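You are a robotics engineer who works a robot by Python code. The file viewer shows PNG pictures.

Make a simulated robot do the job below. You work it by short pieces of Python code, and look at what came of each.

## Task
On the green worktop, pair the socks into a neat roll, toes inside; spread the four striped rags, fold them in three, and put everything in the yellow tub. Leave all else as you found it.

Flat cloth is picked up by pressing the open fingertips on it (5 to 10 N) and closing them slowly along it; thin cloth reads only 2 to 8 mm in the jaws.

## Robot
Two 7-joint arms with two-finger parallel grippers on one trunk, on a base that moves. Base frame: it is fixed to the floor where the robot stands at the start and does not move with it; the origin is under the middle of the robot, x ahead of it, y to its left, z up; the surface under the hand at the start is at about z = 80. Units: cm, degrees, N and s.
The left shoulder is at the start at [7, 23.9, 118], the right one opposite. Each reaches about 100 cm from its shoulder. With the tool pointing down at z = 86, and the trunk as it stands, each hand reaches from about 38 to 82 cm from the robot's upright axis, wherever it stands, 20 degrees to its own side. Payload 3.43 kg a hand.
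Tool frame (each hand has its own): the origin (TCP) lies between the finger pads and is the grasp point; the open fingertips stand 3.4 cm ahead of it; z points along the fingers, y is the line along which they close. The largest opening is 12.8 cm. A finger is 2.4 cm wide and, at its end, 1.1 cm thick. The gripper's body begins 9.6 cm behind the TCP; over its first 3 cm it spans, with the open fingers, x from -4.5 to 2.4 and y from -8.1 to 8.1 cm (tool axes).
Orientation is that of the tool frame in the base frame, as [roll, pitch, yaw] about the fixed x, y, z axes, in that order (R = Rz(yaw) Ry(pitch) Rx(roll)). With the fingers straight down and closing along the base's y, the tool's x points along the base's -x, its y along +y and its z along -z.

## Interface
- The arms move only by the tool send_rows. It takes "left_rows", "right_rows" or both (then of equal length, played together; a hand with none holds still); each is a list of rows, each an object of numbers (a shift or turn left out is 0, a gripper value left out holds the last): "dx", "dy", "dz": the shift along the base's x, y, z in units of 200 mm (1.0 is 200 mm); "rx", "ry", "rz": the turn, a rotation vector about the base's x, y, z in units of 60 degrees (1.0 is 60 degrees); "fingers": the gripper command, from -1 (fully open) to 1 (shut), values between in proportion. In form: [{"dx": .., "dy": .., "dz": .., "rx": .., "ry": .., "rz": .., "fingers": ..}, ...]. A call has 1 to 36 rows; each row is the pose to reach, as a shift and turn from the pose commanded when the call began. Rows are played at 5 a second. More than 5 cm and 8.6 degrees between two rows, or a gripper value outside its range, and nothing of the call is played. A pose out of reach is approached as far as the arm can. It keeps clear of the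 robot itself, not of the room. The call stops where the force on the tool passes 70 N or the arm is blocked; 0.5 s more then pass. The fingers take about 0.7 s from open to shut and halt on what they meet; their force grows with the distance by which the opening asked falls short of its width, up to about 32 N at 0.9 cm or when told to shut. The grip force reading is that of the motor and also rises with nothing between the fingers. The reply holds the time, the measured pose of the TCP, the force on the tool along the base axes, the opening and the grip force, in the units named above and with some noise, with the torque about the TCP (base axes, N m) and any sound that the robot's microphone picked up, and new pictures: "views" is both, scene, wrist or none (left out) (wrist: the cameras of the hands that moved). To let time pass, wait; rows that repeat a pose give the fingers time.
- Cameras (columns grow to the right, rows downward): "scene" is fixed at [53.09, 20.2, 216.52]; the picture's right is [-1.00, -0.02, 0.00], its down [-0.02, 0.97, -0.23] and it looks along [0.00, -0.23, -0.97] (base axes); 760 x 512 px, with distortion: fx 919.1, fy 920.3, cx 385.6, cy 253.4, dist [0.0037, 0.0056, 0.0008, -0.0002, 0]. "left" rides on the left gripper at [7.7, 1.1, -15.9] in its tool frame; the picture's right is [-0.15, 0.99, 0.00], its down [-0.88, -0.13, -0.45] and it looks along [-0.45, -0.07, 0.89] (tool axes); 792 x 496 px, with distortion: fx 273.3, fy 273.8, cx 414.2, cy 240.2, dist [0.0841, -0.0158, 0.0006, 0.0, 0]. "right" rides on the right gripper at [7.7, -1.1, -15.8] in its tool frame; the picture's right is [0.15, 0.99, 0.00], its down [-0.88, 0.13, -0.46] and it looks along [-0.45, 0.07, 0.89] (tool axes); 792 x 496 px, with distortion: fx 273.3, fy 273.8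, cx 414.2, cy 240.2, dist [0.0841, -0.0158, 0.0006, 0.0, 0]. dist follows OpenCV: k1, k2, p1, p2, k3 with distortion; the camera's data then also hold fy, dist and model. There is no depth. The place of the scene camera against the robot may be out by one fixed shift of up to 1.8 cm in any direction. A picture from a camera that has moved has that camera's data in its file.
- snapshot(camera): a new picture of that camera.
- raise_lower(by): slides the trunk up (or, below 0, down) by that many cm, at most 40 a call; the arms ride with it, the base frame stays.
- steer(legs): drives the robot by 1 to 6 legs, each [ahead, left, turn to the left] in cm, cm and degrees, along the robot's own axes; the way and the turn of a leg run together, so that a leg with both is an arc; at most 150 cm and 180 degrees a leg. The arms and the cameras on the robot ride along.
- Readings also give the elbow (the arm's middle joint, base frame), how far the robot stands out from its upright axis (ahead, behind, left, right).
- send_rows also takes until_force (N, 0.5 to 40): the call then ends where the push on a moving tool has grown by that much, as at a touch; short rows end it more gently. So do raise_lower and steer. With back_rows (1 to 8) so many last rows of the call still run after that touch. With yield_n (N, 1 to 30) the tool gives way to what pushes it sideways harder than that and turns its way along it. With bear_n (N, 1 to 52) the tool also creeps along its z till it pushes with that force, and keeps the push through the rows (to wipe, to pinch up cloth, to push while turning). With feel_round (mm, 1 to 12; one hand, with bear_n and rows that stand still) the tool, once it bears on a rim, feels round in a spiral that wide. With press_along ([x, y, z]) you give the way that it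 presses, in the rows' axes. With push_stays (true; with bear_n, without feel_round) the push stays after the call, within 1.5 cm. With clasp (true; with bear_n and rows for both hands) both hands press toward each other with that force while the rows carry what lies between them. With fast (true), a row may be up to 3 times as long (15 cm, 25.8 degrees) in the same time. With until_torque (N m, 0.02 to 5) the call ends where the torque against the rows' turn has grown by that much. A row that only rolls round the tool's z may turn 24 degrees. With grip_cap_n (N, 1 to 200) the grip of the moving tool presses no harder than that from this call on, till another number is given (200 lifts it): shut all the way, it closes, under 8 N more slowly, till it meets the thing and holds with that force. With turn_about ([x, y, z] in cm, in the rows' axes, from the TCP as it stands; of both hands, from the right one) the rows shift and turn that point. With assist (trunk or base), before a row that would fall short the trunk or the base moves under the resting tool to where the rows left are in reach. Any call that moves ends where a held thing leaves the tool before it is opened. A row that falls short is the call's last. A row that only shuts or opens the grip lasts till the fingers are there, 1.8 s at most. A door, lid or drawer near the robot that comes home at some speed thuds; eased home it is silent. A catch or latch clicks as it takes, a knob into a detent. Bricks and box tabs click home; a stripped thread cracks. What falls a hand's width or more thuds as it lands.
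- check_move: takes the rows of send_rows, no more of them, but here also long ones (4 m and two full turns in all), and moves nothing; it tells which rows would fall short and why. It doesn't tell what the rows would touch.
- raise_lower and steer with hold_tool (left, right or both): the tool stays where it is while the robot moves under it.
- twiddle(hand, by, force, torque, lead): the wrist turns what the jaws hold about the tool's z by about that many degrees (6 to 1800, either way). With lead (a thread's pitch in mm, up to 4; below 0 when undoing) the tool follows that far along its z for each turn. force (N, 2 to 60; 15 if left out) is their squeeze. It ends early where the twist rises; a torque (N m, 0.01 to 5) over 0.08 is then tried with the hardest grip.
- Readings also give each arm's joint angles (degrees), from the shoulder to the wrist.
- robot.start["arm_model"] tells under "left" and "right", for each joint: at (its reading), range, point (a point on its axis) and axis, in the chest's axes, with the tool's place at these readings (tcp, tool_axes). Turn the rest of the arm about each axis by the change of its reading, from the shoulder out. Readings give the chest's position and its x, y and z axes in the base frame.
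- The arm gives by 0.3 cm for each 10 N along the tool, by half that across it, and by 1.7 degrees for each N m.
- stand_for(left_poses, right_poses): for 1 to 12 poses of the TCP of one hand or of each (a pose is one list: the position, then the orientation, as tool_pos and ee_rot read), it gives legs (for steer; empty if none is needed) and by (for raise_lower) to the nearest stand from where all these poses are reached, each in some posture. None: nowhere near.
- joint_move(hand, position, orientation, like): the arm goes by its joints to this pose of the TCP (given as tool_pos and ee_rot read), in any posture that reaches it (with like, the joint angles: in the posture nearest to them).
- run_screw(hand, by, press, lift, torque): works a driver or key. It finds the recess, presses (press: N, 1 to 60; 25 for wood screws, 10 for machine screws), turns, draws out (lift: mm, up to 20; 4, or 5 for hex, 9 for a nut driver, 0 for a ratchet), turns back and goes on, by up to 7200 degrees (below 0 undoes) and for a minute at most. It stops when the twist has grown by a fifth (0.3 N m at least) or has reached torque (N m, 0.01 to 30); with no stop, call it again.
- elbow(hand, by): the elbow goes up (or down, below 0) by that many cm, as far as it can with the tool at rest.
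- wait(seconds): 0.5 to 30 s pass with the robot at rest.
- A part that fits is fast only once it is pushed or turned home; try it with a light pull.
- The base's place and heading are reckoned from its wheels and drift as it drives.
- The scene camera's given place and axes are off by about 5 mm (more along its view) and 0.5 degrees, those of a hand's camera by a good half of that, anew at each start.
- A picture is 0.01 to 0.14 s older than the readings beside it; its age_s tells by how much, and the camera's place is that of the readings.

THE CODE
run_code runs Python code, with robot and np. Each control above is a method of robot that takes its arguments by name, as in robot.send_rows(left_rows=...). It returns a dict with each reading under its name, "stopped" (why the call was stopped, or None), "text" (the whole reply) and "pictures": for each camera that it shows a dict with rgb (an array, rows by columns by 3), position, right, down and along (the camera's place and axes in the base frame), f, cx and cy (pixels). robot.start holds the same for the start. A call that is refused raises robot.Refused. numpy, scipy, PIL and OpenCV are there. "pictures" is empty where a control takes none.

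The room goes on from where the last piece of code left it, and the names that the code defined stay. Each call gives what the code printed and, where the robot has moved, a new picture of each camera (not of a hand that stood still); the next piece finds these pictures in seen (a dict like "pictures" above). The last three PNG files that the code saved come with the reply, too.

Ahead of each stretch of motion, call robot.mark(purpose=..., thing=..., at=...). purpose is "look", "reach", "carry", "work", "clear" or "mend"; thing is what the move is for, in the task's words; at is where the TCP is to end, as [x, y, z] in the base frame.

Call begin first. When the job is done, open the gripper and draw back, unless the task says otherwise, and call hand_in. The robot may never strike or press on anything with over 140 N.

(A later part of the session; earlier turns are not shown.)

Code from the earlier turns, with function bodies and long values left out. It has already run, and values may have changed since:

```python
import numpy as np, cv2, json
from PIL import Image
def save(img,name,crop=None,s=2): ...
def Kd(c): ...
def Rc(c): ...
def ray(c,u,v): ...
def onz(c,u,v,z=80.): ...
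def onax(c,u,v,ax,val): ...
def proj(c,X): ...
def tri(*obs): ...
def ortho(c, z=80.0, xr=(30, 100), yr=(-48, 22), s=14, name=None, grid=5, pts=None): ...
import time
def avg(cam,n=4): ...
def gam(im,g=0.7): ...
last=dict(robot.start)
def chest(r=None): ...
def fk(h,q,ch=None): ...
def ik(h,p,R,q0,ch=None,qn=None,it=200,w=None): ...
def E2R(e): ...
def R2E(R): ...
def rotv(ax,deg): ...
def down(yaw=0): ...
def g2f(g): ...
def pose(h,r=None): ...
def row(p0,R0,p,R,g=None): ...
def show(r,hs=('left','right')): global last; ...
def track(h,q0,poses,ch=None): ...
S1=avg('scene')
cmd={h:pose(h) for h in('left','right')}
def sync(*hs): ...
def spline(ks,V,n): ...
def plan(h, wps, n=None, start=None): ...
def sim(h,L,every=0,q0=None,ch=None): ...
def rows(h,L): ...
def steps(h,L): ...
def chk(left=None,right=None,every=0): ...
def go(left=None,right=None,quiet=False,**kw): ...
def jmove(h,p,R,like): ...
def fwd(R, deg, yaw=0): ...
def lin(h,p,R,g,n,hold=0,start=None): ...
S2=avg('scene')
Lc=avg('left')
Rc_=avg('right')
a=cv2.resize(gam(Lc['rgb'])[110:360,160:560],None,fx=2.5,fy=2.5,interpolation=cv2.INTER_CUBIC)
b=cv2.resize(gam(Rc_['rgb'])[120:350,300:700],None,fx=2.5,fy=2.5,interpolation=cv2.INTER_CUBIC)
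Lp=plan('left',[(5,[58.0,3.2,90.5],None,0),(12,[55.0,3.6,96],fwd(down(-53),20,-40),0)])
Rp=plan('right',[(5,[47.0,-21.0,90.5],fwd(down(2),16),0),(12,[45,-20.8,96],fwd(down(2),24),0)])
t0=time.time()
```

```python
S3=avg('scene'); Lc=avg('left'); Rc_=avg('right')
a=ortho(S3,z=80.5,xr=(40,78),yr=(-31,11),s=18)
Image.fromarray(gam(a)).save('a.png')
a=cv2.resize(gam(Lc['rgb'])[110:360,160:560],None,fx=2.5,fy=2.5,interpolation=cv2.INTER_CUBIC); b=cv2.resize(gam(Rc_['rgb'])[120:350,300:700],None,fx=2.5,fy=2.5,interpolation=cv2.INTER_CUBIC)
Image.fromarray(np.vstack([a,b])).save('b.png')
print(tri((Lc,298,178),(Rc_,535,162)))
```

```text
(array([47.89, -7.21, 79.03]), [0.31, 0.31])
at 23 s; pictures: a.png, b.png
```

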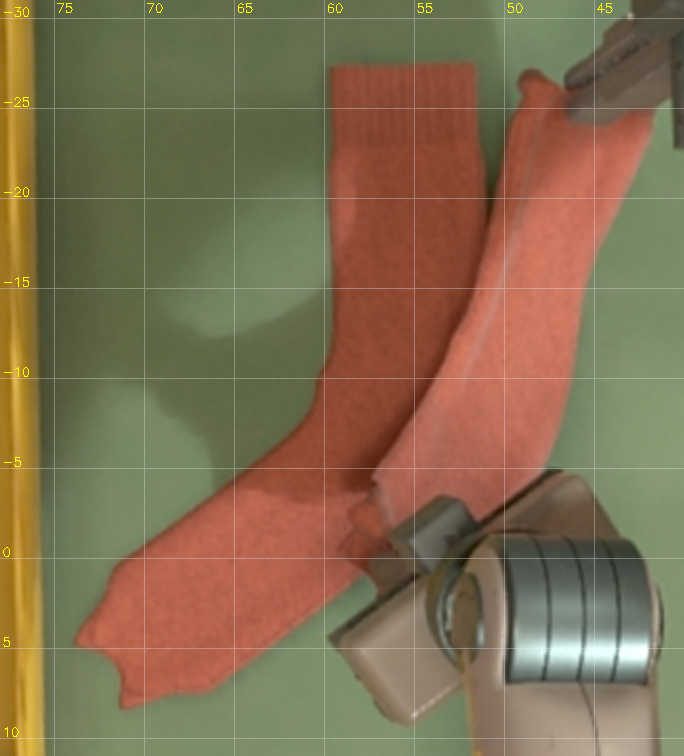

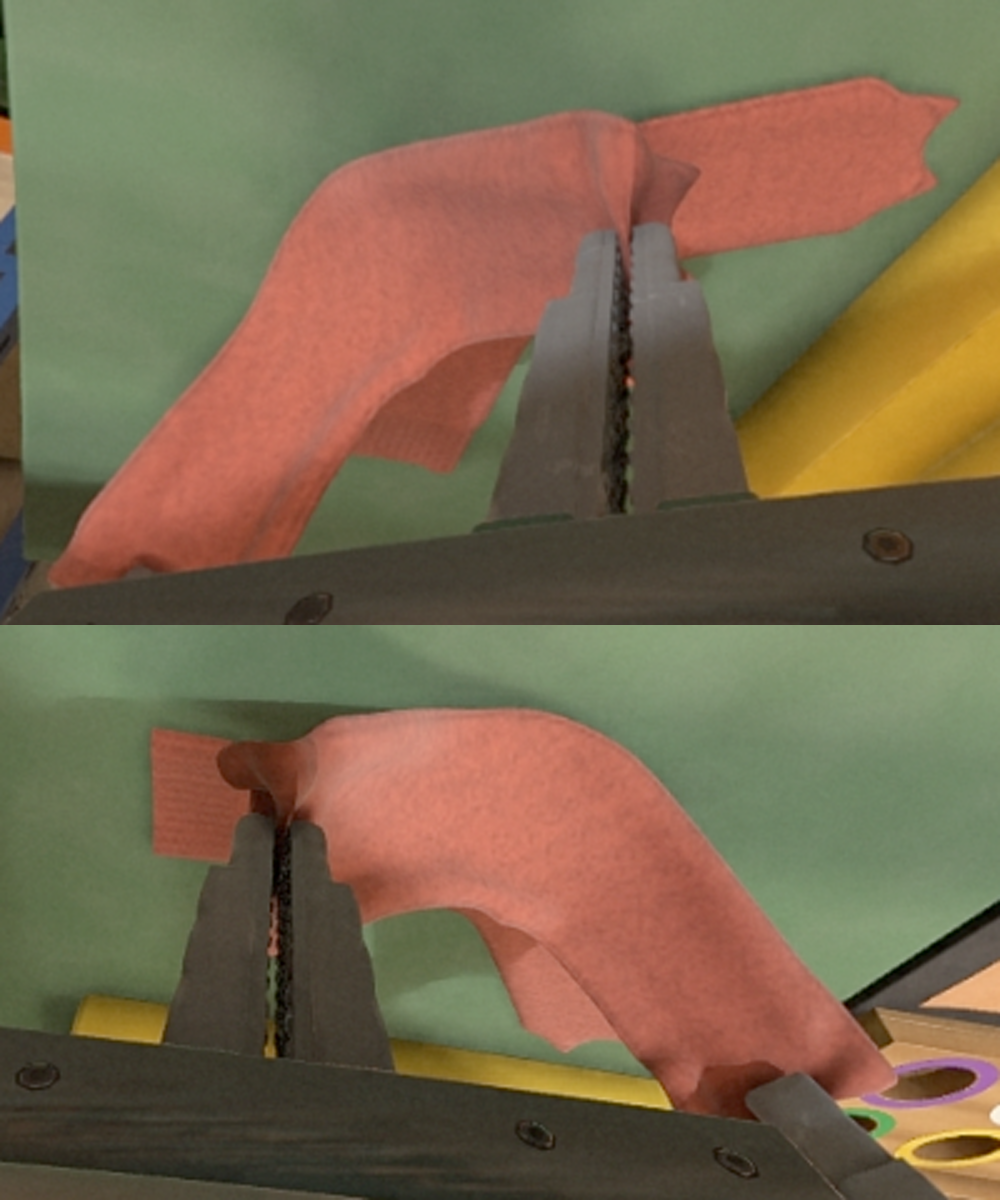

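```python
robot.mark(purpose='carry',thing='socks',at=[66.7,2.4,84.3])
Lp=plan('left',[(4,[57.8,3.3,97.0],None,0),(8,[59.8,3.1,94.0],None,0),(13,[63.3,2.8,89.2],fwd(down(-55),12,-50),0),(19,[66.7,2.4,84.4],down(-55.5),0)])
Rp=plan('right',[(4,[47.7,-21.0,97.0],None,0),(8,[49.5,-21.1,94.0],fwd(down(2),22),0),(13,[52.6,-21.4,89.2],fwd(down(1.5),14),0),(19,[55.7,-21.6,84.4],fwd(down(1),3),0)])
chk(Lp,Rp)
t0=time.time(); r=go(Lp,Rp); print(time.time()-t0)
```

```text
steps left 19 (np.float64(1.26), np.float64(2.5))
 sim left err 0.01 margins [101.  27.  46.  36.  86.  51. 135.] q end [  64.7    4.1 -101.5   50.    77.8  -64.3   -4.3] elb end [ 45.4  23.8 123.2] elb y 23.8 40.9 zmin 123.2
 steps right 19 (np.float64(1.21), np.float64(2.27))
 sim right err 0.01 margins [ 62.  20. 144.  12. 159.   9. 170.] q end [  15.1   -3.     0.    91.    -3.  -103.2   -1.1] elb end [ 21.2 -21.7 101.7] elb y -21.7 -21.2 zmin 99.2
 check: every row is in reach
t 27.1 stopped: None chest [0.54, -0.04, 141.98]
  L [66.57, 2.25, 84.13] [179.9, -0.2, 124.5] F [-0.5, 0.3, 1.4] gap 0.32 gf 30.4 q [65.0, 4.8, -102.0, 52.4, 77.1, -64.4, -2.1] elb [45.6, 24.3, 123.3]
  R [55.63, -21.56, 84.24] [-179.8, 3.0, -179.1] F [-1.8, 0.2, 2.3] gap 0.32 gf 32.3 q [14.4, -2.9, -0.3, 92.5, -3.0, -103.7, -0.7] elb [20.8, -21.8, 101.4]
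   left joints allow a turn about the tool's z of : [170.0, -180.0]
   right joints allow a turn about the tool's z of : [20.0, -220.0]
43.5206298828125
at 27 s; pictures: scene, right, left
```

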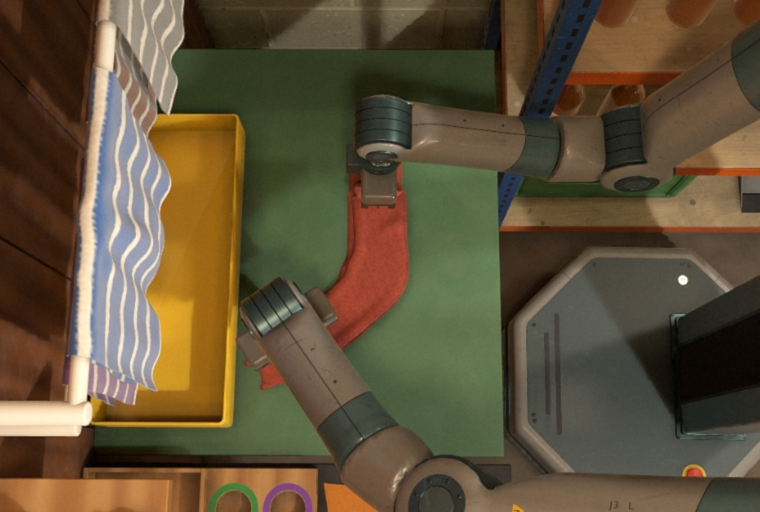

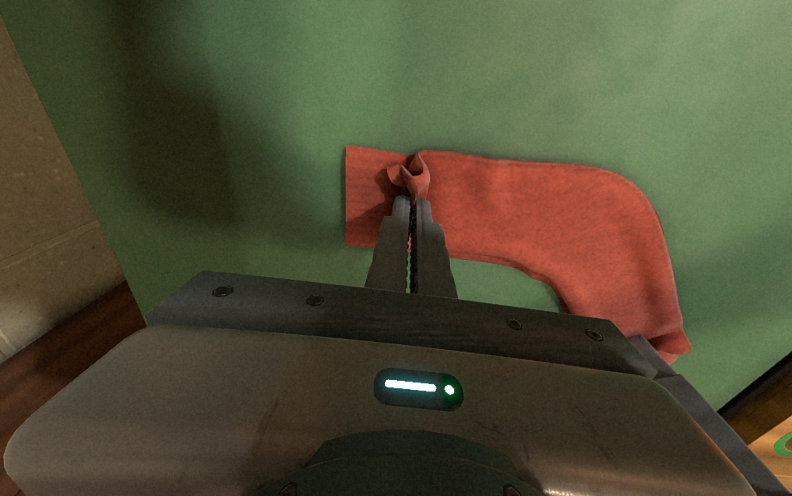

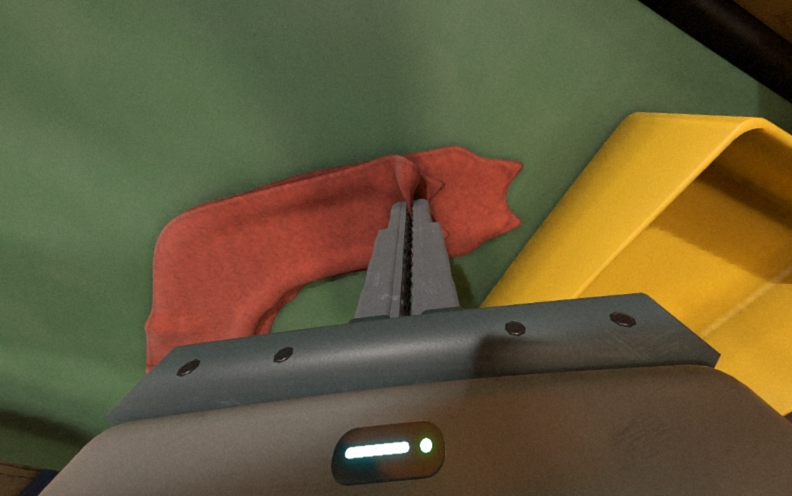

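```python
robot.mark(purpose='clear',thing='socks',at=[63,7,93])
dl=np.array([0.824,0.566,0])
pL=cmd['left'][0]; pR=cmd['right'][0]
Lp=lin('left',pL+dl*2.3+[0,0,0.15],None,4.9,6)
Lp+=plan('left',[(3,Lp[-1][0]+[-0.5,0.5,3],None,None),(7,[63,8,93],None,None)],start=Lp[-1])
Rp=lin('right',[55.75,-24.8,84.5],fwd(down(1),1),6.8,7)
t0=time.time(); r=go(Lp,Rp); print(time.time()-t0)
```

```text
t 31.2 stopped: None chest [0.56, 0.01, 141.99]
  L [62.88, 7.91, 92.68] [180.0, -0.3, 124.6] F [0.2, -0.3, 0.2] gap 4.88 gf 0.0 q [72.4, 19.0, -102.1, 79.8, 75.7, -70.2, 9.7] elb [46.4, 34.9, 128.8]
  R [55.7, -24.73, 84.28] [-179.9, 0.9, -179.2] F [-0.6, 0.2, 0.0] gap 6.78 gf 0.5 q [15.7, -0.4, 1.7, 90.9, -0.9, -105.5, -2.6] elb [21.7, -23.7, 101.7]
   left joints allow a turn about the tool's z of : [180.0, -170.0]
   right joints allow a turn about the tool's z of : [40.0, -220.0]
41.35312747955322
at 31 s; pictures: scene, right, left
```

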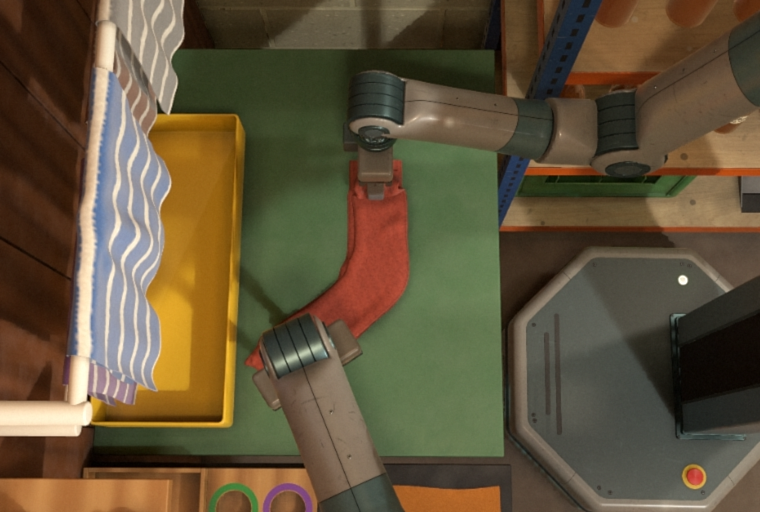

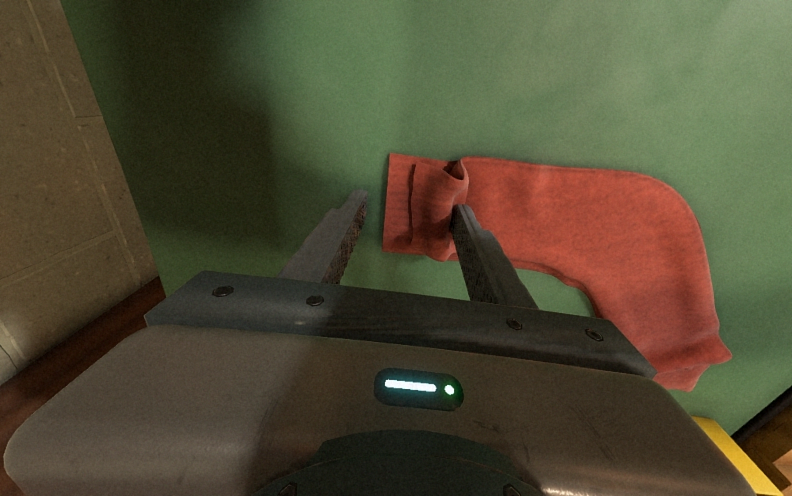

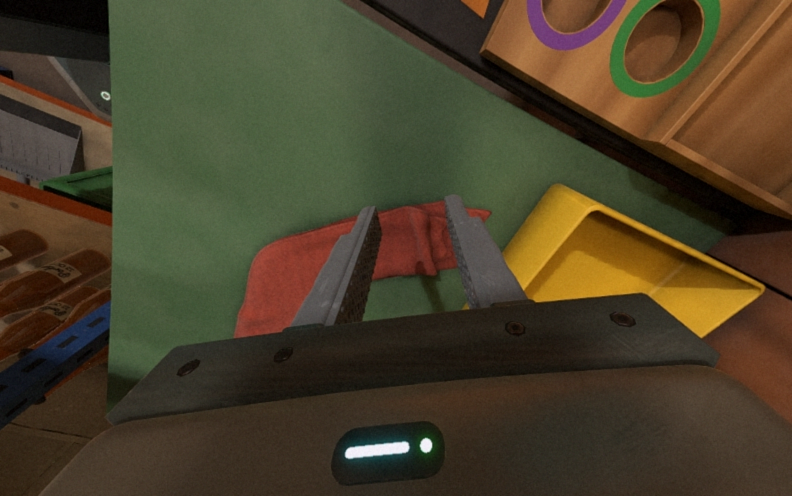

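```python
robot.mark(purpose='reach',thing='socks',at=[55.6,-21.9,83.7])
Rt=rotv([1,0,0],3.5)@down(1)
Rp=lin('right',[55.75,-25.0,83.9],Rt,None,2,3)
r=go(right=Rp,bear_n=8)
save(gam(robot.snapshot(camera='right')['pictures']['right']['rgb']),'a.png',(300,120,560,300),s=3)
Rp=lin('right',cmd['right'][0]+[0,3.0,0],None,0,11,3)
r=go(right=Rp,bear_n=8)
save(gam(avg('right')['rgb']),'b.png',(300,120,560,300),s=3)
```

```text
t 32.5 stopped: None chest [0.48, 0.04, 141.99]
  R [55.76, -24.91, 83.7] [176.6, -0.1, -179.2] F [-1.6, -0.8, 7.3] gap 6.78 gf 0.0 q [16.3, -0.1, 3.9, 88.8, 2.3, -105.3, -3.9] elb [22.2, -24.1, 101.8]
   left_mean force : [0.12, -0.55, 0.55]
   right_mean force : [-2.24, -0.42, 10.08]
   right joints allow a turn about the tool's z of : [40.0, -210.0]
t 35.4 stopped: None chest [0.48, 0.01, 142.0]
  R [55.81, -22.08, 83.86] [176.7, 0.2, -179.1] F [-1.1, -2.4, 7.9] gap 0.72 gf 28.3 q [16.2, -2.3, 2.1, 89.3, 0.6, -105.2, -2.2] elb [22.1, -22.4, 101.8]
   left_mean force : [0.01, -0.61, 0.41]
   right_mean force : [-1.11, -2.38, 7.67]
   right joints allow a turn about the tool's z of : [30.0, -220.0]
at 35 s; pictures: scene, right, a.png, b.png
```

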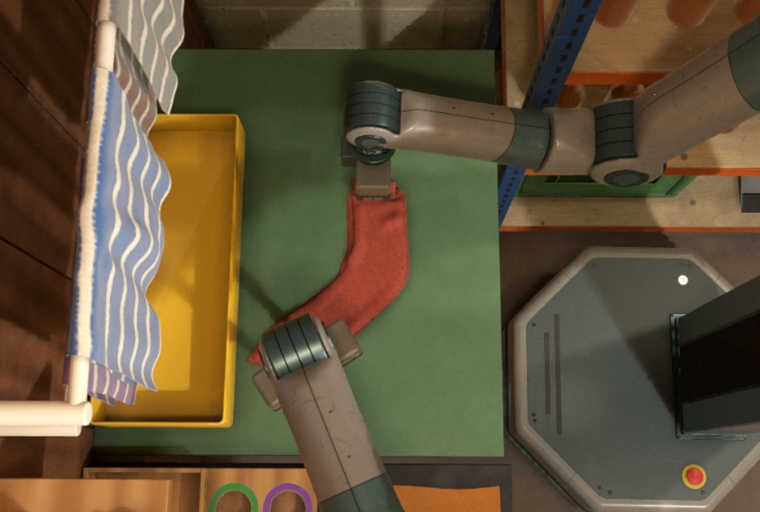

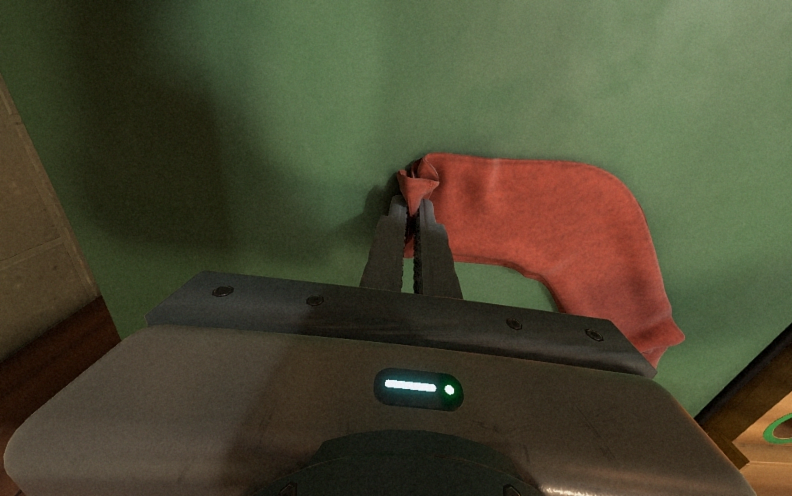

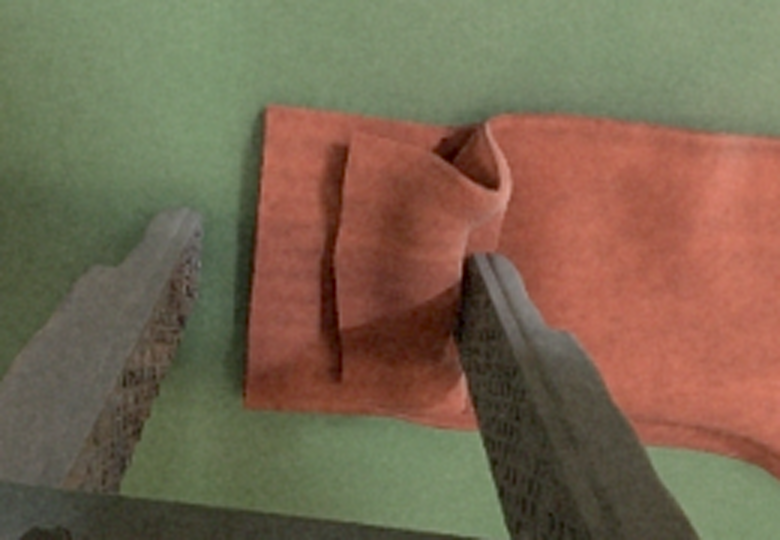

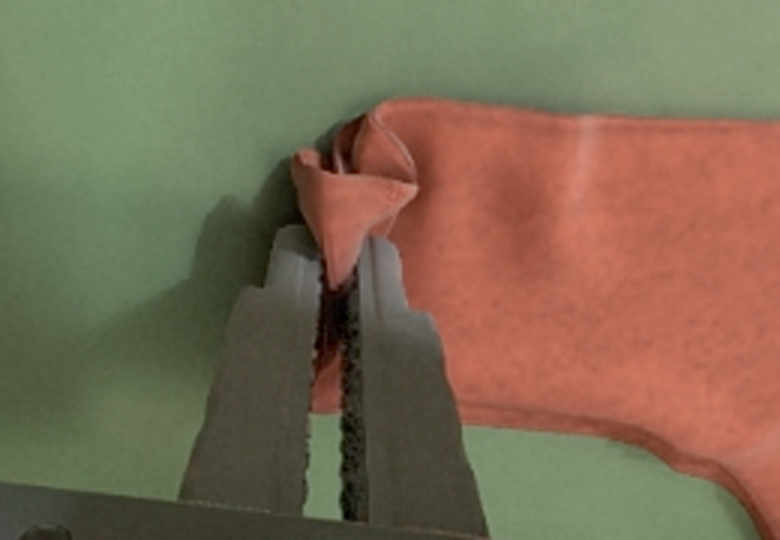

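```python
def frame(z,x):
    z=np.array(z,float); z/=np.linalg.norm(z); x=np.array(x,float); x=x-z*(x@z); x/=np.linalg.norm(x)
    return np.c_[x,np.cross(z,x),z]
def hd(deg,el=0): d=np.radians(deg); e=np.radians(el); return np.array([np.cos(d)*np.cos(e),np.sin(d)*np.cos(e),np.sin(e)])
for zz,tilt in((134,70),(138,75)):
    Rp=plan('right',[(5,[56.5,-19,93],fwd(down(-5),12,30),0),(12,[58,-12,111],fwd(down(-22),42,42),0),(21,[58,-6,zz],fwd(down(-40),tilt,50),0)])
    print(steps('right',Rp)); sim('right',Rp,4)
for q in ([10,15,-45,85,-160,-20,-165],[10,15,-45,85,-160,20,-165],[10,15,-45,85,-70,20,0],[10,15,-45,75,20,20,165],[10,15,-45,75,20,-25,165]):
    t,T,pts,_=fk('left',q); print(q,t.round(1),'z',T[:,2].round(2),'x',T[:,0].round(2),'elb',pts[3].round(0),'wr',pts[5].round(0))
```

```text
(np.float64(3.28), np.float64(5.95))
    0 [ 55.9 -21.7  84.9] [  16.4   -2.7    2.2   90.2    0.4 -105.4   -1.5] 0.01 [ 22.2 -22.1 101.9]
    4 [ 56.5 -19.   93. ] [  15.7   -6.5    2.7  104.9   -0.8 -110.2    3.2] 0.0 [ 21.6 -19.3 102. ]
    8 [ 57.5 -15.  103. ] [  17.5  -14.     8.6  118.4    4.  -112.9    9.3] 0.0 [ 22.5 -14.1 103.3]
    12 [ 58.  -11.2 113.8] [  22.2  -14.     9.   127.1   19.7 -115.    30.2] 0.58 [ 25.7 -14.1 104.7]
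    16 [ 58.   -7.9 126.2] [  30.8  -10.1    6.5  132.2   36.8 -115.    59.4] 0.01 [ 31.3 -16.8 107.4]
    20 [ 58.  -6. 134.] [  37.1  -14.7    9.1  134.    39.  -115.    69.4] 0.0 [ 34.6 -13.6 110.9]
 sim right err 0.58 margins [ 82.   4. 134.  10. 125.   0. 103.] q end [  37.1  -14.7    9.1  134.    39.  -115.    69.4] elb end [ 34.6 -13.6 110.9] elb y -22.1 -10.9 zmin 101.8
(np.float64(3.83), np.float64(5.92))
    0 [ 55.9 -21.7  84.9] [  16.4   -2.7    2.2   90.2    0.4 -105.4   -1.5] 0.01 [ 22.2 -22.1 101.9]
    4 [ 56.5 -19.   93. ] [  15.7   -6.5    2.7  104.9   -0.8 -110.2    3.2] 0.0 [ 21.6 -19.3 102. ]
    8 [ 57.5 -15.  102.8] [  17.3  -14.     8.5  118.3    3.7 -112.6    9.3] 0.0 [ 22.4 -14.1 103.2]
    12 [ 58.  -11.2 114. ] [  22.4  -13.4    8.7  127.2   20.6 -115.    31.2] 0.57 [ 25.8 -14.5 104.7]
    16 [ 58.   -7.9 128.5] [  32.7  -10.4    7.7  132.9   39.  -115.    61. ] 0.01 [ 32.5 -16.7 108.3]
    20 [ 58.  -6. 138.] [  40.7  -16.2   11.1  134.6   40.5 -114.5   70.9] 0.0 [ 36.3 -12.6 112.9]
 sim right err 0.57 margins [ 82.   4. 134.   9. 123.   0. 101.] q end [  40.7  -16.2   11.1  134.6   40.5 -114.5   70.9] elb end [ 36.3 -12.6 112.9] elb y -22.1 -10.9 zmin 101.8
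[10, 15, -45, 85, -160, -20, -165] [59.2 -3.4 98.3] z [ 0.74 -0.64  0.21] x [-0.04 -0.35 -0.93] elb [ 17.  33. 101.] wr [42. 12. 93.]
[10, 15, -45, 85, -160, 20, -165] [57.2 -2.4 82.3] z [ 0.65 -0.6  -0.47] x [-0.53  0.08 -0.84] elb [ 17.  33. 101.] wr [42. 12. 93.]
[10, 15, -45, 85, -70, 20, 0] [52.9 -9.  90.6] z [ 0.47 -0.87 -0.12] x [ 0.87  0.48 -0.08] elb [ 17.  33. 101.] wr [42. 12. 93.]
[10, 15, -45, 75, 20, 20, 165] [60.2 -0.3 89.1] z [ 0.79 -0.61  0.04] x [-0.18 -0.16  0.97] elb [ 17.  33. 101.] wr [42. 14. 88.]
[10, 15, -45, 75, 20, -25, 165] [55.1  3.2 72.1] z [ 0.57 -0.47 -0.68] x [ 0.37 -0.59  0.72] elb [ 17.  33. 101.] wr [42. 14. 88.]
at 35 s; pictures: none, as the robot has not moved
```

```python
Rp=plan('right',[(5,[57,-19.5,93],fwd(down(-10),20,25),0),(12,[59.5,-13,111],fwd(down(-32),54,36),0),(21,[59,-5.5,134],fwd(down(-50),84,40),0)])
chk(right=Rp,every=5)
robot.mark(purpose='work',thing='socks',at=[59,-5.5,134])
t0=time.time(); r=go(right=Rp); print(time.time()-t0)
```

```text
steps right 21 (np.float64(3.34), np.float64(6.85))
    0 [ 55.9 -21.8  84.9] [  16.    -2.8    2.6   90.9    0.6 -104.6   -1.3] 0.0 [ 21.9 -22.  101.8]
    5 [ 57.3 -18.8  95.2] [  12.4   -9.5    7.3  111.8    2.1 -102.9    6.5] 0.0 [ 19.2 -17.3 101.4]
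    10 [ 59.4 -13.9 108.4] [  16.1  -20.9   18.3  124.9   14.9 -102.5   16.5] 0.0 [ 21.1  -9.7 104.1]
    15 [ 59.3  -9.  123.1] [  22.1  -23.    16.3  133.8   28.3 -103.2   40.9] 0.01 [ 24.8  -8.1 106.4]
    20 [ 59.   -5.5 134. ] [ 26.8 -23.    9.9 137.7  31.5 -96.5  59.9] 0.01 [ 27.7  -7.8 108.2]
 sim right err 0.01 margins [ 78.   0. 127.   6. 132.  10. 112.] q end [ 26.8 -23.    9.9 137.7  31.5 -96.5  59.9] elb end [ 27.7  -7.8 108.2] elb y -22.0 -7.8 zmin 101.2
 check: every row is in reach
t 40.2 stopped: None chest [0.57, 0.08, 142.09]
  R [58.92, -5.29, 133.68] [95.9, 0.1, 130.2] F [1.3, 1.3, -1.6] gap 0.65 gf 25.5 q [24.8, -9.6, -0.3, 138.8, 34.1, -87.4, 73.6] elb [27.7, -16.8, 105.2]
   right joints allow a turn about the tool's z of : [0.0, -360.0]
77.8112530708313
at 40 s; pictures: scene, right
```

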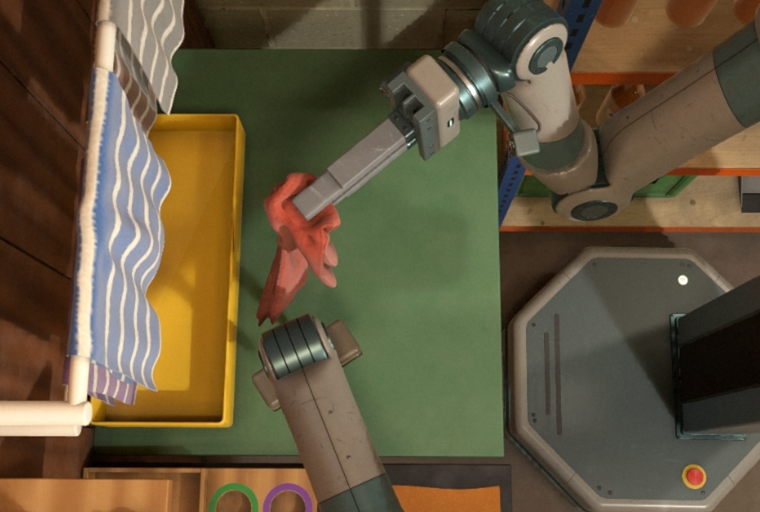

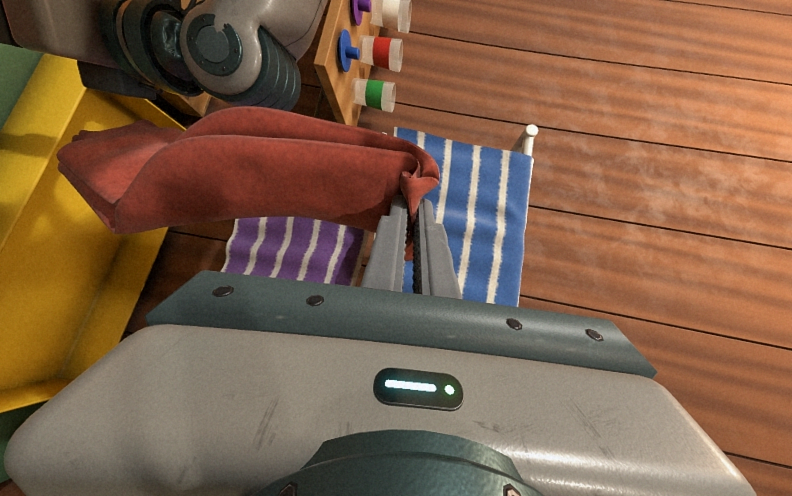

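```python
S4=avg('scene'); R4=avg('right'); L4=avg('left')
save(gam(S4['rgb']),'a.png',(230,150,380,350),s=5)
save(gam(R4['rgb']),'b.png',(30,70,560,320),s=2.8)
save(gam(L4['rgb']),'c.png',None,s=1)
```

```text
at 48 s; pictures: a.png, b.png, c.png
```

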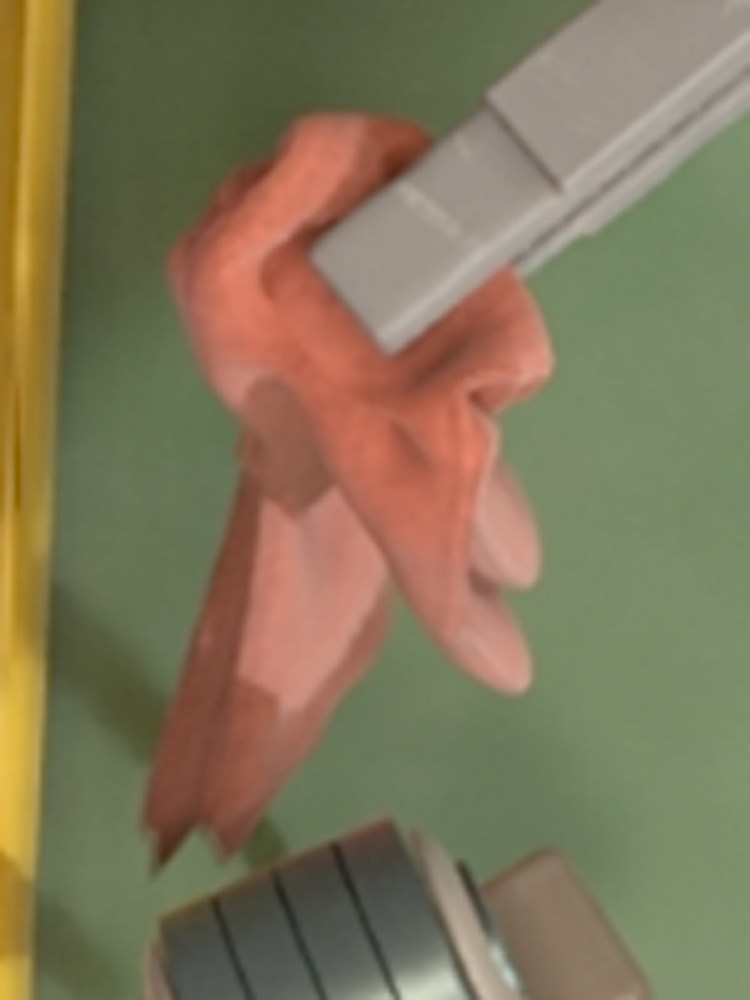

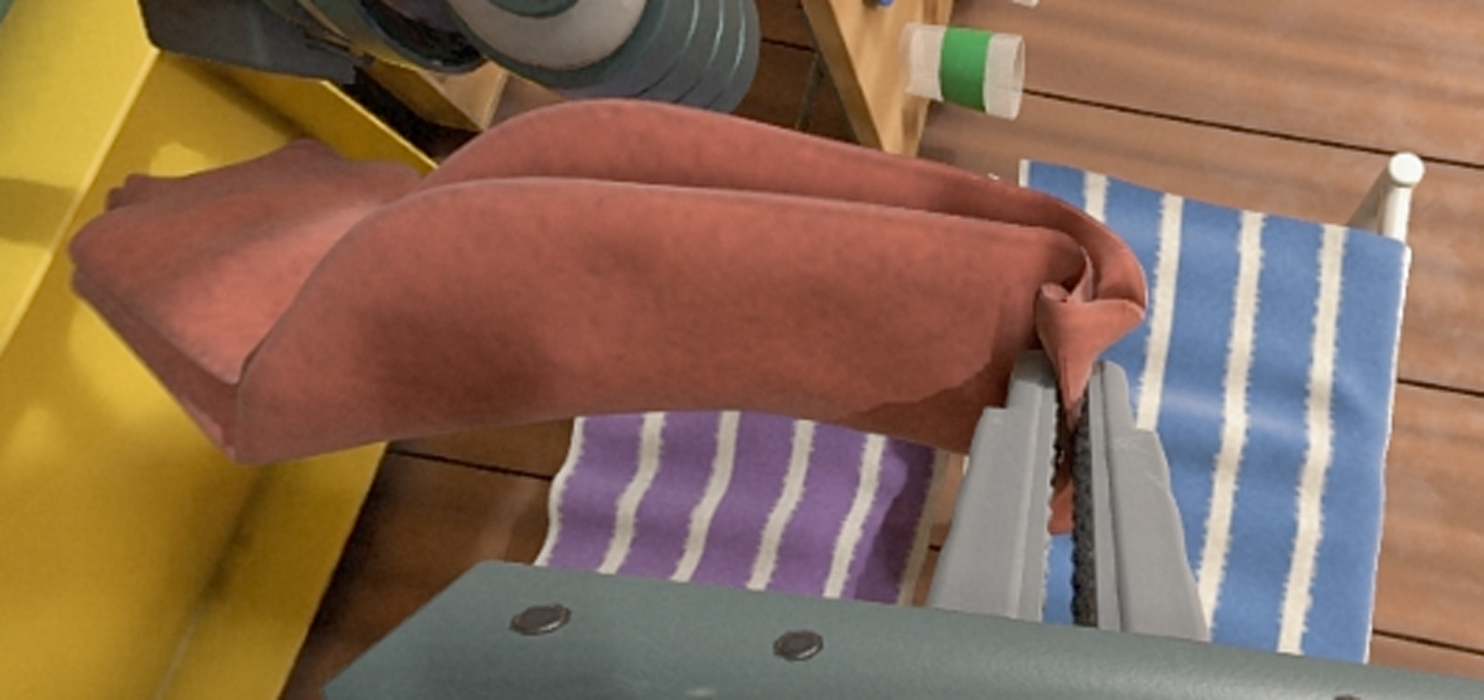

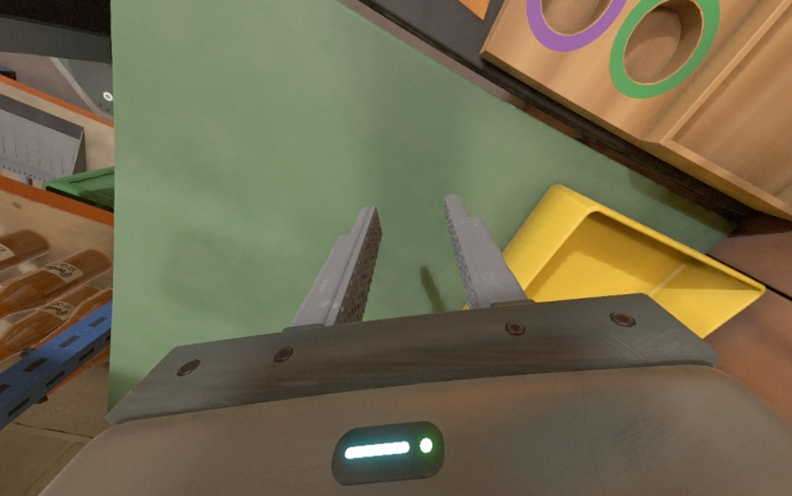

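```python
def snap(cam): return robot.snapshot(camera=cam)['pictures'][cam]
S4=snap('scene'); R4=snap('right')
def epi(cA,ptsA,cB,crop,s,zs,name,ax=2):
    im=cv2.resize(gam(cB['rgb'])[crop[1]:crop[3],crop[0]:crop[2]],None,fx=s,fy=s,interpolation=cv2.INTER_CUBIC)
    cols=[(0,255,255),(0,255,0),(255,255,255),(80,80,255),(255,0,255),(255,255,0)]
    for i,(u,v) in enumerate(ptsA):
        X=np.array([onax(cA,u,v,ax,z) for z in zs]); uv=(proj(cB,X)-crop[:2]+0.5)*s
        for z,(a,b) in zip(zs,uv):
            cv2.circle(im,(int(a),int(b)),2,cols[i%6],-1)
            if z%4==0: cv2.putText(im,str(z),(int(a)+2,int(b)-3),0,.35,cols[i%6],1)
    Image.fromarray(im).save(name)
def marks(c,pts,crop,s,name,g=0.7):
    im=cv2.resize(gam(c['rgb'],g)[crop[1]:crop[3],crop[0]:crop[2]],None,fx=s,fy=s,interpolation=cv2.INTER_CUBIC)
    cols=[(0,255,255),(0,255,0),(255,255,255),(80,80,255),(255,0,255),(255,255,0)]
    for i,p in enumerate(pts):
        a,b=(np.array(p)-crop[:2]+0.5)*s; cv2.circle(im,(int(a),int(b)),4,cols[i%6],1)
    if name: Image.fromarray(im).save(name)
    return im
pa=[(261,324),(258.6,315),(275,322),(270,315),(334,288),(307,275)]
marks(S4,pa,(230,150,380,350),5,'a.png')
epi(S4,pa,R4,(30,70,300,260),5,list(range(92,122,2)),'b.png')
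print('bracket',tri((S4,91,413),(R4,532,131)),'blue corner',tri((S4,156,390),(R4,394,127)),'blue top',tri((S4,80,356),(R4,533,157)))
```

```text
bracket (array([ 75.32,  16.15, 146.33]), [0.08, 0.08]) blue corner (array([ 75.06,  12.94, 127.8 ]), [0.27, 0.27]) blue top (array([ 76.07,  12.35, 147.17]), [0.48, 0.48])
at 50 s; pictures: a.png, b.png
```

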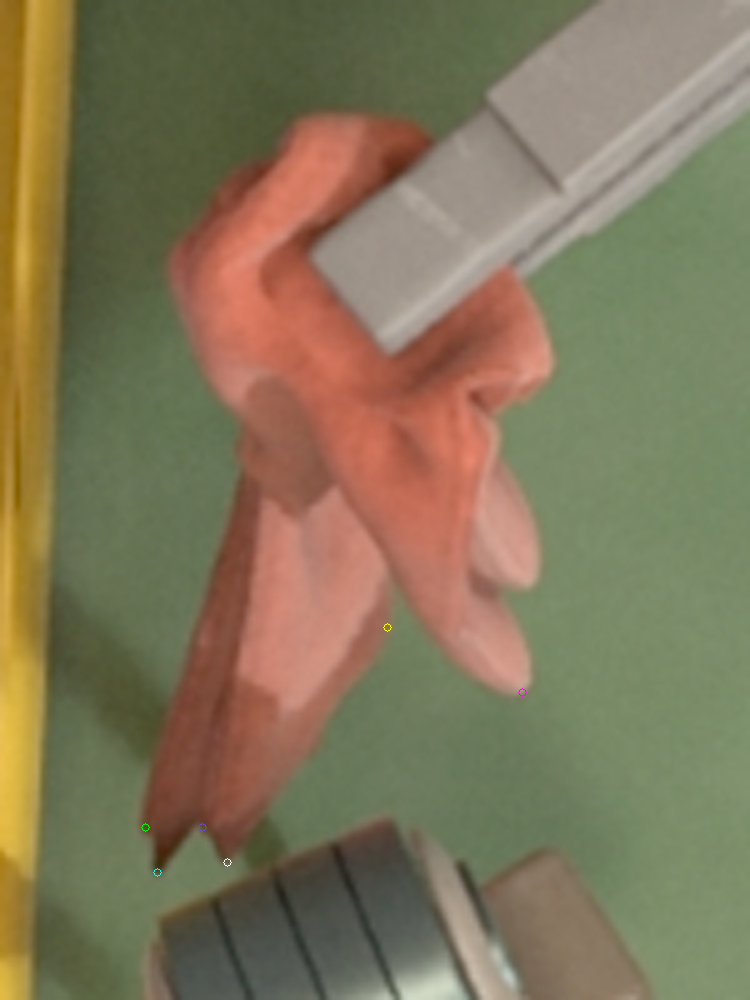

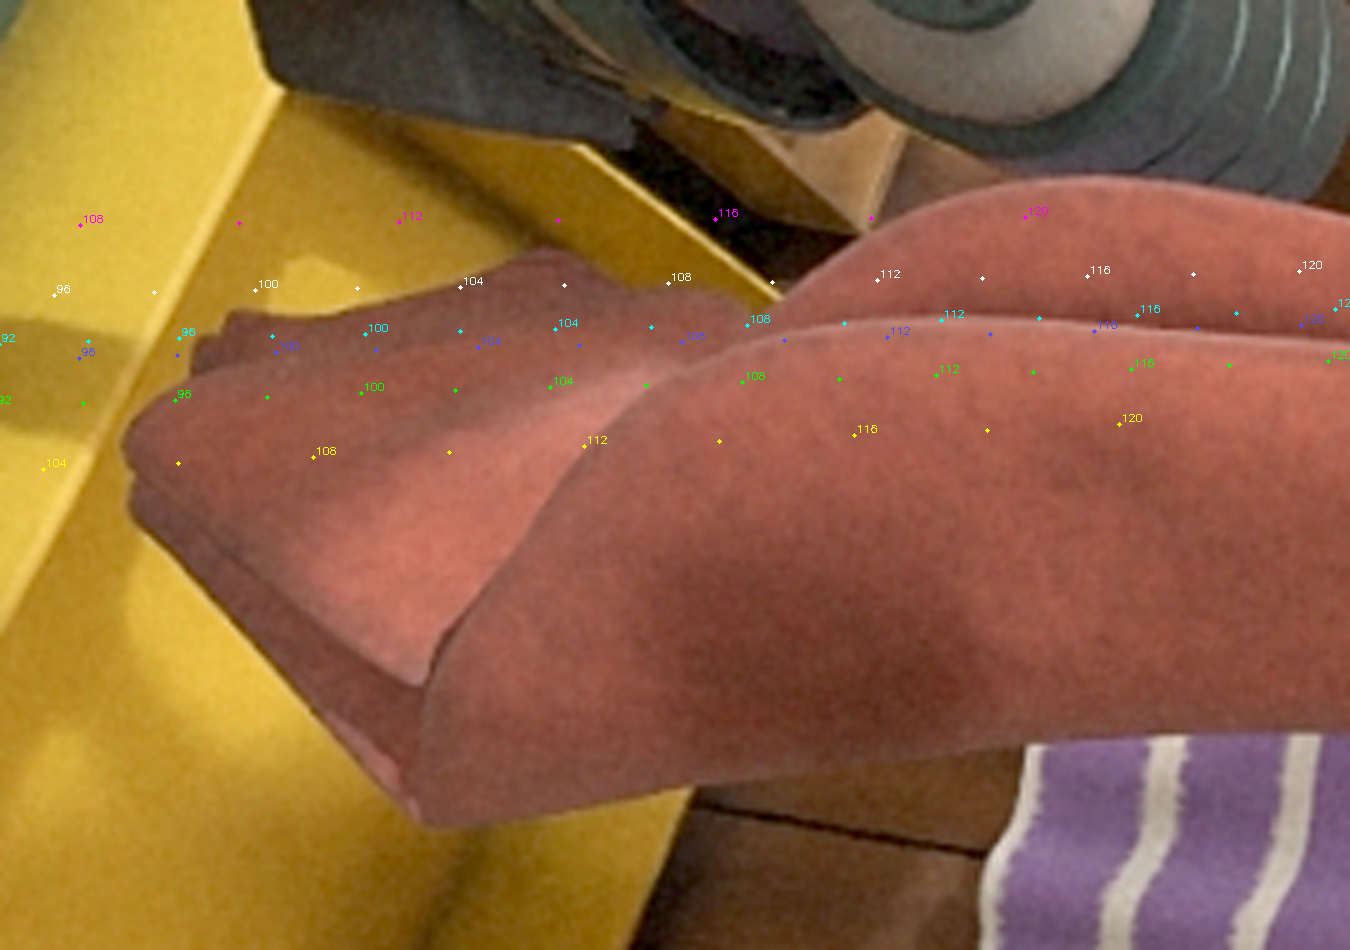

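```python
for p,z in(((261,324),96.7),((275,322),99.3),((270,315),98.3),((307,275),105),((275,322),106),((334,288),118)): print(p,onz(S4,*p,z).round(1))
from scipy.optimize import least_squares
def straight(h,p,pitch,j5,j7,q0):
    def f(x):
        t,T,pts,_=fk(h,np.r_[x,j5,0,j7]); return np.r_[t-p,30*(T[2,2]-np.sin(np.radians(pitch)))]
    s=least_squares(f,q0); q=np.r_[s.x,j5,0,j7]; t,T,pts,_=fk(h,q)
    return q,t,T,pts
for p in([62,-4,100],[62,-4,101.5],[62,-4,103],[60,-2,100.5],[63,-5,100.5]):
  for q0 in([10,5,-28,92],):
    q,t,T,pts=straight('left',np.array(p),0,-160,-168,q0); print(q.round(1),t.round(1),'head',np.degrees(np.arctan2(T[1,2],T[0,2])).round(1),'x',T[:,0].round(2),'elb',pts[3].round(1))
qW,pW,RW,_=straight('left',np.array([62,-4,101.5]),0,-160,-168,[10,5,-28,92])
q0=np.array(last['left_joint angles'])
for s in np.linspace(0,1,11):
    t,T,pts,_=fk('left',q0+(qW-q0)*s); print(t.round(0),'tip',(t+3.4*T[:,2]).round(0),'cam',(t+T@[8,1,-16]).round(0),'elb',pts[3].round(0),'wr',pts[5].round(0))
```

```text
(261, 324) [69.9  1.2 96.7]
(275, 322) [67.7  1.4 99.3]
(270, 315) [68.5  0.3 98.3]
(307, 275) [ 63.3  -3.7 105. ]
(275, 322) [ 66.9   2.4 106. ]
(334, 288) [ 59.1   0.5 118. ]
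[  15.9   18.7  -47.    92.4 -160.     0.  -168. ] [ 62.  -4. 100.] head -44.9 x [-0.1  -0.1  -0.99] elb [ 20.5  35.4 103. ]
[  19.3   21.6  -50.7   93.8 -160.     0.  -168. ] [ 62.   -4.  101.5] head -47.9 x [-0.05 -0.04 -1.  ] elb [ 22.4  37.4 104.4]
[  22.5   24.1  -53.8   95.2 -160.     0.  -168. ] [ 62.  -4. 103.] head -50.5 x [ 0.  0. -1.] elb [ 24.2  39.  105.8]
[  14.3   22.5  -47.3   96.6 -160.     0.  -168. ] [ 60.   -2.  100.5] head -45.9 x [-0.08 -0.08 -0.99] elb [ 19.1  38.1 103.4]
[  18.2   18.2  -48.5   90.9 -160.     0.  -168. ] [ 63.   -5.  100.5] head -45.8 x [-0.08 -0.08 -0.99] elb [ 22.   35.  103.5]
[63.  8. 93.] tip [63.  8. 90.] cam [ 59.  15. 109.] elb [ 46.  35. 129.] wr [ 63.   8. 117.]
[68.  6. 92.] tip [70.  6. 89.] cam [ 63.  15. 107.] elb [ 45.  35. 126.] wr [ 61.   7. 115.]
[73.  3. 94.] tip [75.  3. 92.] cam [ 67.  13. 108.] elb [ 43.  35. 122.] wr [ 59.   7. 113.]
[76.  0. 98.] tip [79. -1. 96.] cam [ 68.  10. 111.] elb [ 42.  35. 119.] wr [ 57.   7. 111.]
[ 76.  -2. 103.] tip [ 79.  -3. 102.] cam [ 66.   7. 114.] elb [ 40.  36. 117.] wr [ 56.   7. 110.]
[ 75.  -4. 107.] tip [ 78.  -6. 107.] cam [ 61.   3. 116.] elb [ 37.  36. 114.] wr [ 54.   7. 108.]
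[ 72.  -5. 109.] tip [ 75.  -7. 110.] cam [ 56.   0. 114.] elb [ 35.  36. 112.] wr [ 53.   8. 107.]
[ 68.  -7. 110.] tip [ 71.  -9. 111.] cam [ 51.  -1. 110.] elb [ 32.  36. 109.] wr [ 51.   9. 106.]
[ 65.  -7. 109.] tip [ 67.  -9. 109.] cam [ 49.  -1. 103.] elb [ 29.  37. 107.] wr [ 50.  10. 104.]
[ 63.  -6. 106.] tip [ 65.  -9. 106.] cam [50.  2. 97.] elb [ 26.  37. 106.] wr [ 48.  12. 103.]
[ 62.  -4. 101.] tip [ 64.  -7. 101.] cam [52.  8. 93.] elb [ 22.  37. 104.] wr [ 46.  14. 102.]
at 50 s; pictures: none, as the robot has not moved
```

```python
def bodypts(h,q):
    t,T,pts,_=fk(h,q); sg=1 if h=='left' else -1
    loc=[[0,0,3.4],[0,3,3.4],[0,-3,3.4],[0,0,-3],[0,6,-10],[0,-6,-10],[-4.5,0,-11],[9,sg,-16],[0,0,-18],[0,0,-23.6]]
    return np.array([t+T@np.array(l) for l in loc]+[pts[5]+(pts[3]-pts[5])*s for s in(.3,.6,1)])
def segd(X,a,b):
    a=np.array(a,float);b=np.array(b,float); s=np.clip((X-a)@(b-a)/((b-a)@(b-a)),0,1); return np.linalg.norm(X-(a+s[:,None]*(b-a)),axis=1).min()
for p,pit in(([60,-7,101],5),([60,-7,103],7),([60,-7,104.5],8),([60,-5,102],6)):
    qW,pW,RW,pts=straight('left',np.array(p),pit,-160,-168,[10,10,-35,95]); a=RW[:,2]
    print(qW.round(1),'head',np.degrees(np.arctan2(a[1],a[0])).round(1),'x',RW[:,0].round(2),'elb',pts[3].round(1))
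    qS,pS,RS,pts=straight('left',pW-10*a,pit,-160,-168,qW[:4]); print('   stage',qS.round(1),pS.round(1),np.degrees(np.arctan2(RS[1,2],RS[0,2])).round(1),pts[3].round(1))
    toe=pW+a*1+[0,0,-2]; tip=toe+[-7.5,2.7,35]
    B=np.vstack([bodypts('left',q0+(qS-q0)*s) for s in np.linspace(0,1,30)])
    print('   clear of socks',segd(B,toe,tip+[0,0,-17]).round(1),'xmax',B[:,0].max().round(1),'zmin',B[:,2].min().round(1),'tips',tip.round(1))
```

```text
[   0.9   -0.6  -30.3   93.8 -160.     0.  -168. ] head -30.3 x [-0.2  -0.49 -0.84] elb [10.5 21.9 99.4]
   stage [ -10.6    6.1  -29.7  106.3 -160.     0.  -168. ] [ 51.4  -2.  100.4] -30.3 [ 1.9 26.9 99.6]
   clear of socks 1.1 xmax 72.1 zmin 86.9 tips [ 53.4  -4.8 134.1]
[   1.    -0.6  -30.3   95.7 -160.     0.  -168. ] head -30.3 x [-0.18 -0.51 -0.84] elb [10.6 21.9 99.4]
   stage [ -10.5    6.1  -29.7  107.9 -160.     0.  -168. ] [ 51.5  -2.  102.1] -30.3 [ 2.  26.9 99.6]
   clear of socks 1.3 xmax 71.9 zmin 87.0 tips [ 53.4  -4.8 136.1]
[   5.2    5.7  -35.4   97.  -160.     0.  -168. ] head -36.1 x [-0.14 -0.41 -0.9 ] elb [13.6 26.3 99.7]
   stage [ -10.5    5.8  -28.7  109.  -160.     0.  -168. ] [ 52.   -1.2 103.4] -29.2 [ 2.1 26.7 99.5]
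   clear of socks 0.9 xmax 71.9 zmin 87.1 tips [ 53.3  -4.9 137.6]
[-2.00e-01  1.00e-01 -2.87e+01  9.62e+01 -1.60e+02  0.00e+00 -1.68e+02] head -28.7 x [-0.18 -0.51 -0.84] elb [ 9.7 22.5 99.3]
   stage [ -11.9    6.4  -28.   108.3 -160.     0.  -168. ] [ 51.3  -0.3 101.3] -28.7 [ 1.  27.2 99.7]
   clear of socks 0.4 xmax 71.8 zmin 87.0 tips [ 53.4  -2.8 135.1]
at 50 s; pictures: none, as the robot has not moved
```

```python
qW,pW,RW,pts=straight('left',np.array([60,-8,102.]),6,-160,-168,[3,0,-32,94]); a=RW[:,2]; print(qW.round(1),a.round(2),RW[:,0].round(2))
toe=pW+a*1+[0,0,-2]; tip=toe+[-7.5,2.7,35]
for back,left in((10,5),(10,8),(8,10),(12,10),(15,5)):
    ps=pW-back*a+left*np.array([0.5,0.86,0])
    qS,pS,RS,pts=straight('left',ps,6,-160,-168,qW[:4])
    B=np.vstack([bodypts('left',q0+(qS-q0)*s) for s in np.linspace(0,1,30)])
    print(back,left,qS.round(0),pS.round(1),np.degrees(np.arctan2(RS[1,2],RS[0,2])).round(1),pts[3].round(1),'clear',segd(B,toe,tip+[0,0,-17]).round(1),'xmax',B[:,0].max().round(1),'zmin',B[:,2].min().round(1))
Rr=fwd(down(-100),84,-10)
Rp=plan('right',[(9,tip+[2,-3,0]-3.4*Rr[:,2],Rr,0)]); print(Rp[-1][0]); chk(right=Rp)
```

```text
[   1.5   -0.9  -31.1   94.1 -160.     0.  -168. ] [ 0.85 -0.51  0.1 ] [-0.2  -0.5  -0.84]
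10 5 [ -10.    5.  -25.  106. -160.    0. -168.] [ 54.    1.4 101.3] -25.6 [ 2.3 26.2 99.5] clear 1.3 xmax 72.8 zmin 87.4
10 8 [ -10.    4.  -22.  106. -160.    0. -168.] [ 55.5   4.  101.3] -22.4 [ 2.5 25.8 99.4] clear 0.7 xmax 73.3 zmin 87.6
8 10 [  -7.    3.  -20.  103. -160.    0. -168.] [ 58.2   4.7 101.4] -20.6 [ 4.5 24.9 99.3] clear 0.3 xmax 74.6 zmin 88.0
12 10 [ -12.    4.  -19.  108. -160.    0. -168.] [ 54.8   6.7 101.1] -19.8 [ 0.9 26.2 99.7] clear 0.8 xmax 73.0 zmin 87.6
15 5 [ -16.    7.  -24.  112. -160.    0. -168.] [ 49.8   3.9 101. ] -25.0 [ -2.1  28.2 100.4] clear 1.6 xmax 71.1 zmin 86.8
[ 52.01895767  -8.22473372 135.48918335]
 steps right 9 (np.float64(1.14), np.float64(7.48))
 sim right err 4.3 margins [ 81.   0. 111.   0. 113.  27.  81.] q end [ 15.  -23.  -35.6 144.  -51.4 -84.1  90.6] elb end [ 19.6  -5.4 105.5] elb y -15.9 -5.4 zmin 105.1
 check: right hand would fall short: row 3, 4, 5, 6, 7, 8, 9 (row 3: joint 4 at its end (1 is at the shoulder); short by 0.9 cm and 6.0 degrees; the last pose is in reach with the trunk moved by -15.0 cm; with assist the robot looks for a place from which the rows are in reach)
at 50 s; pictures: scene
```

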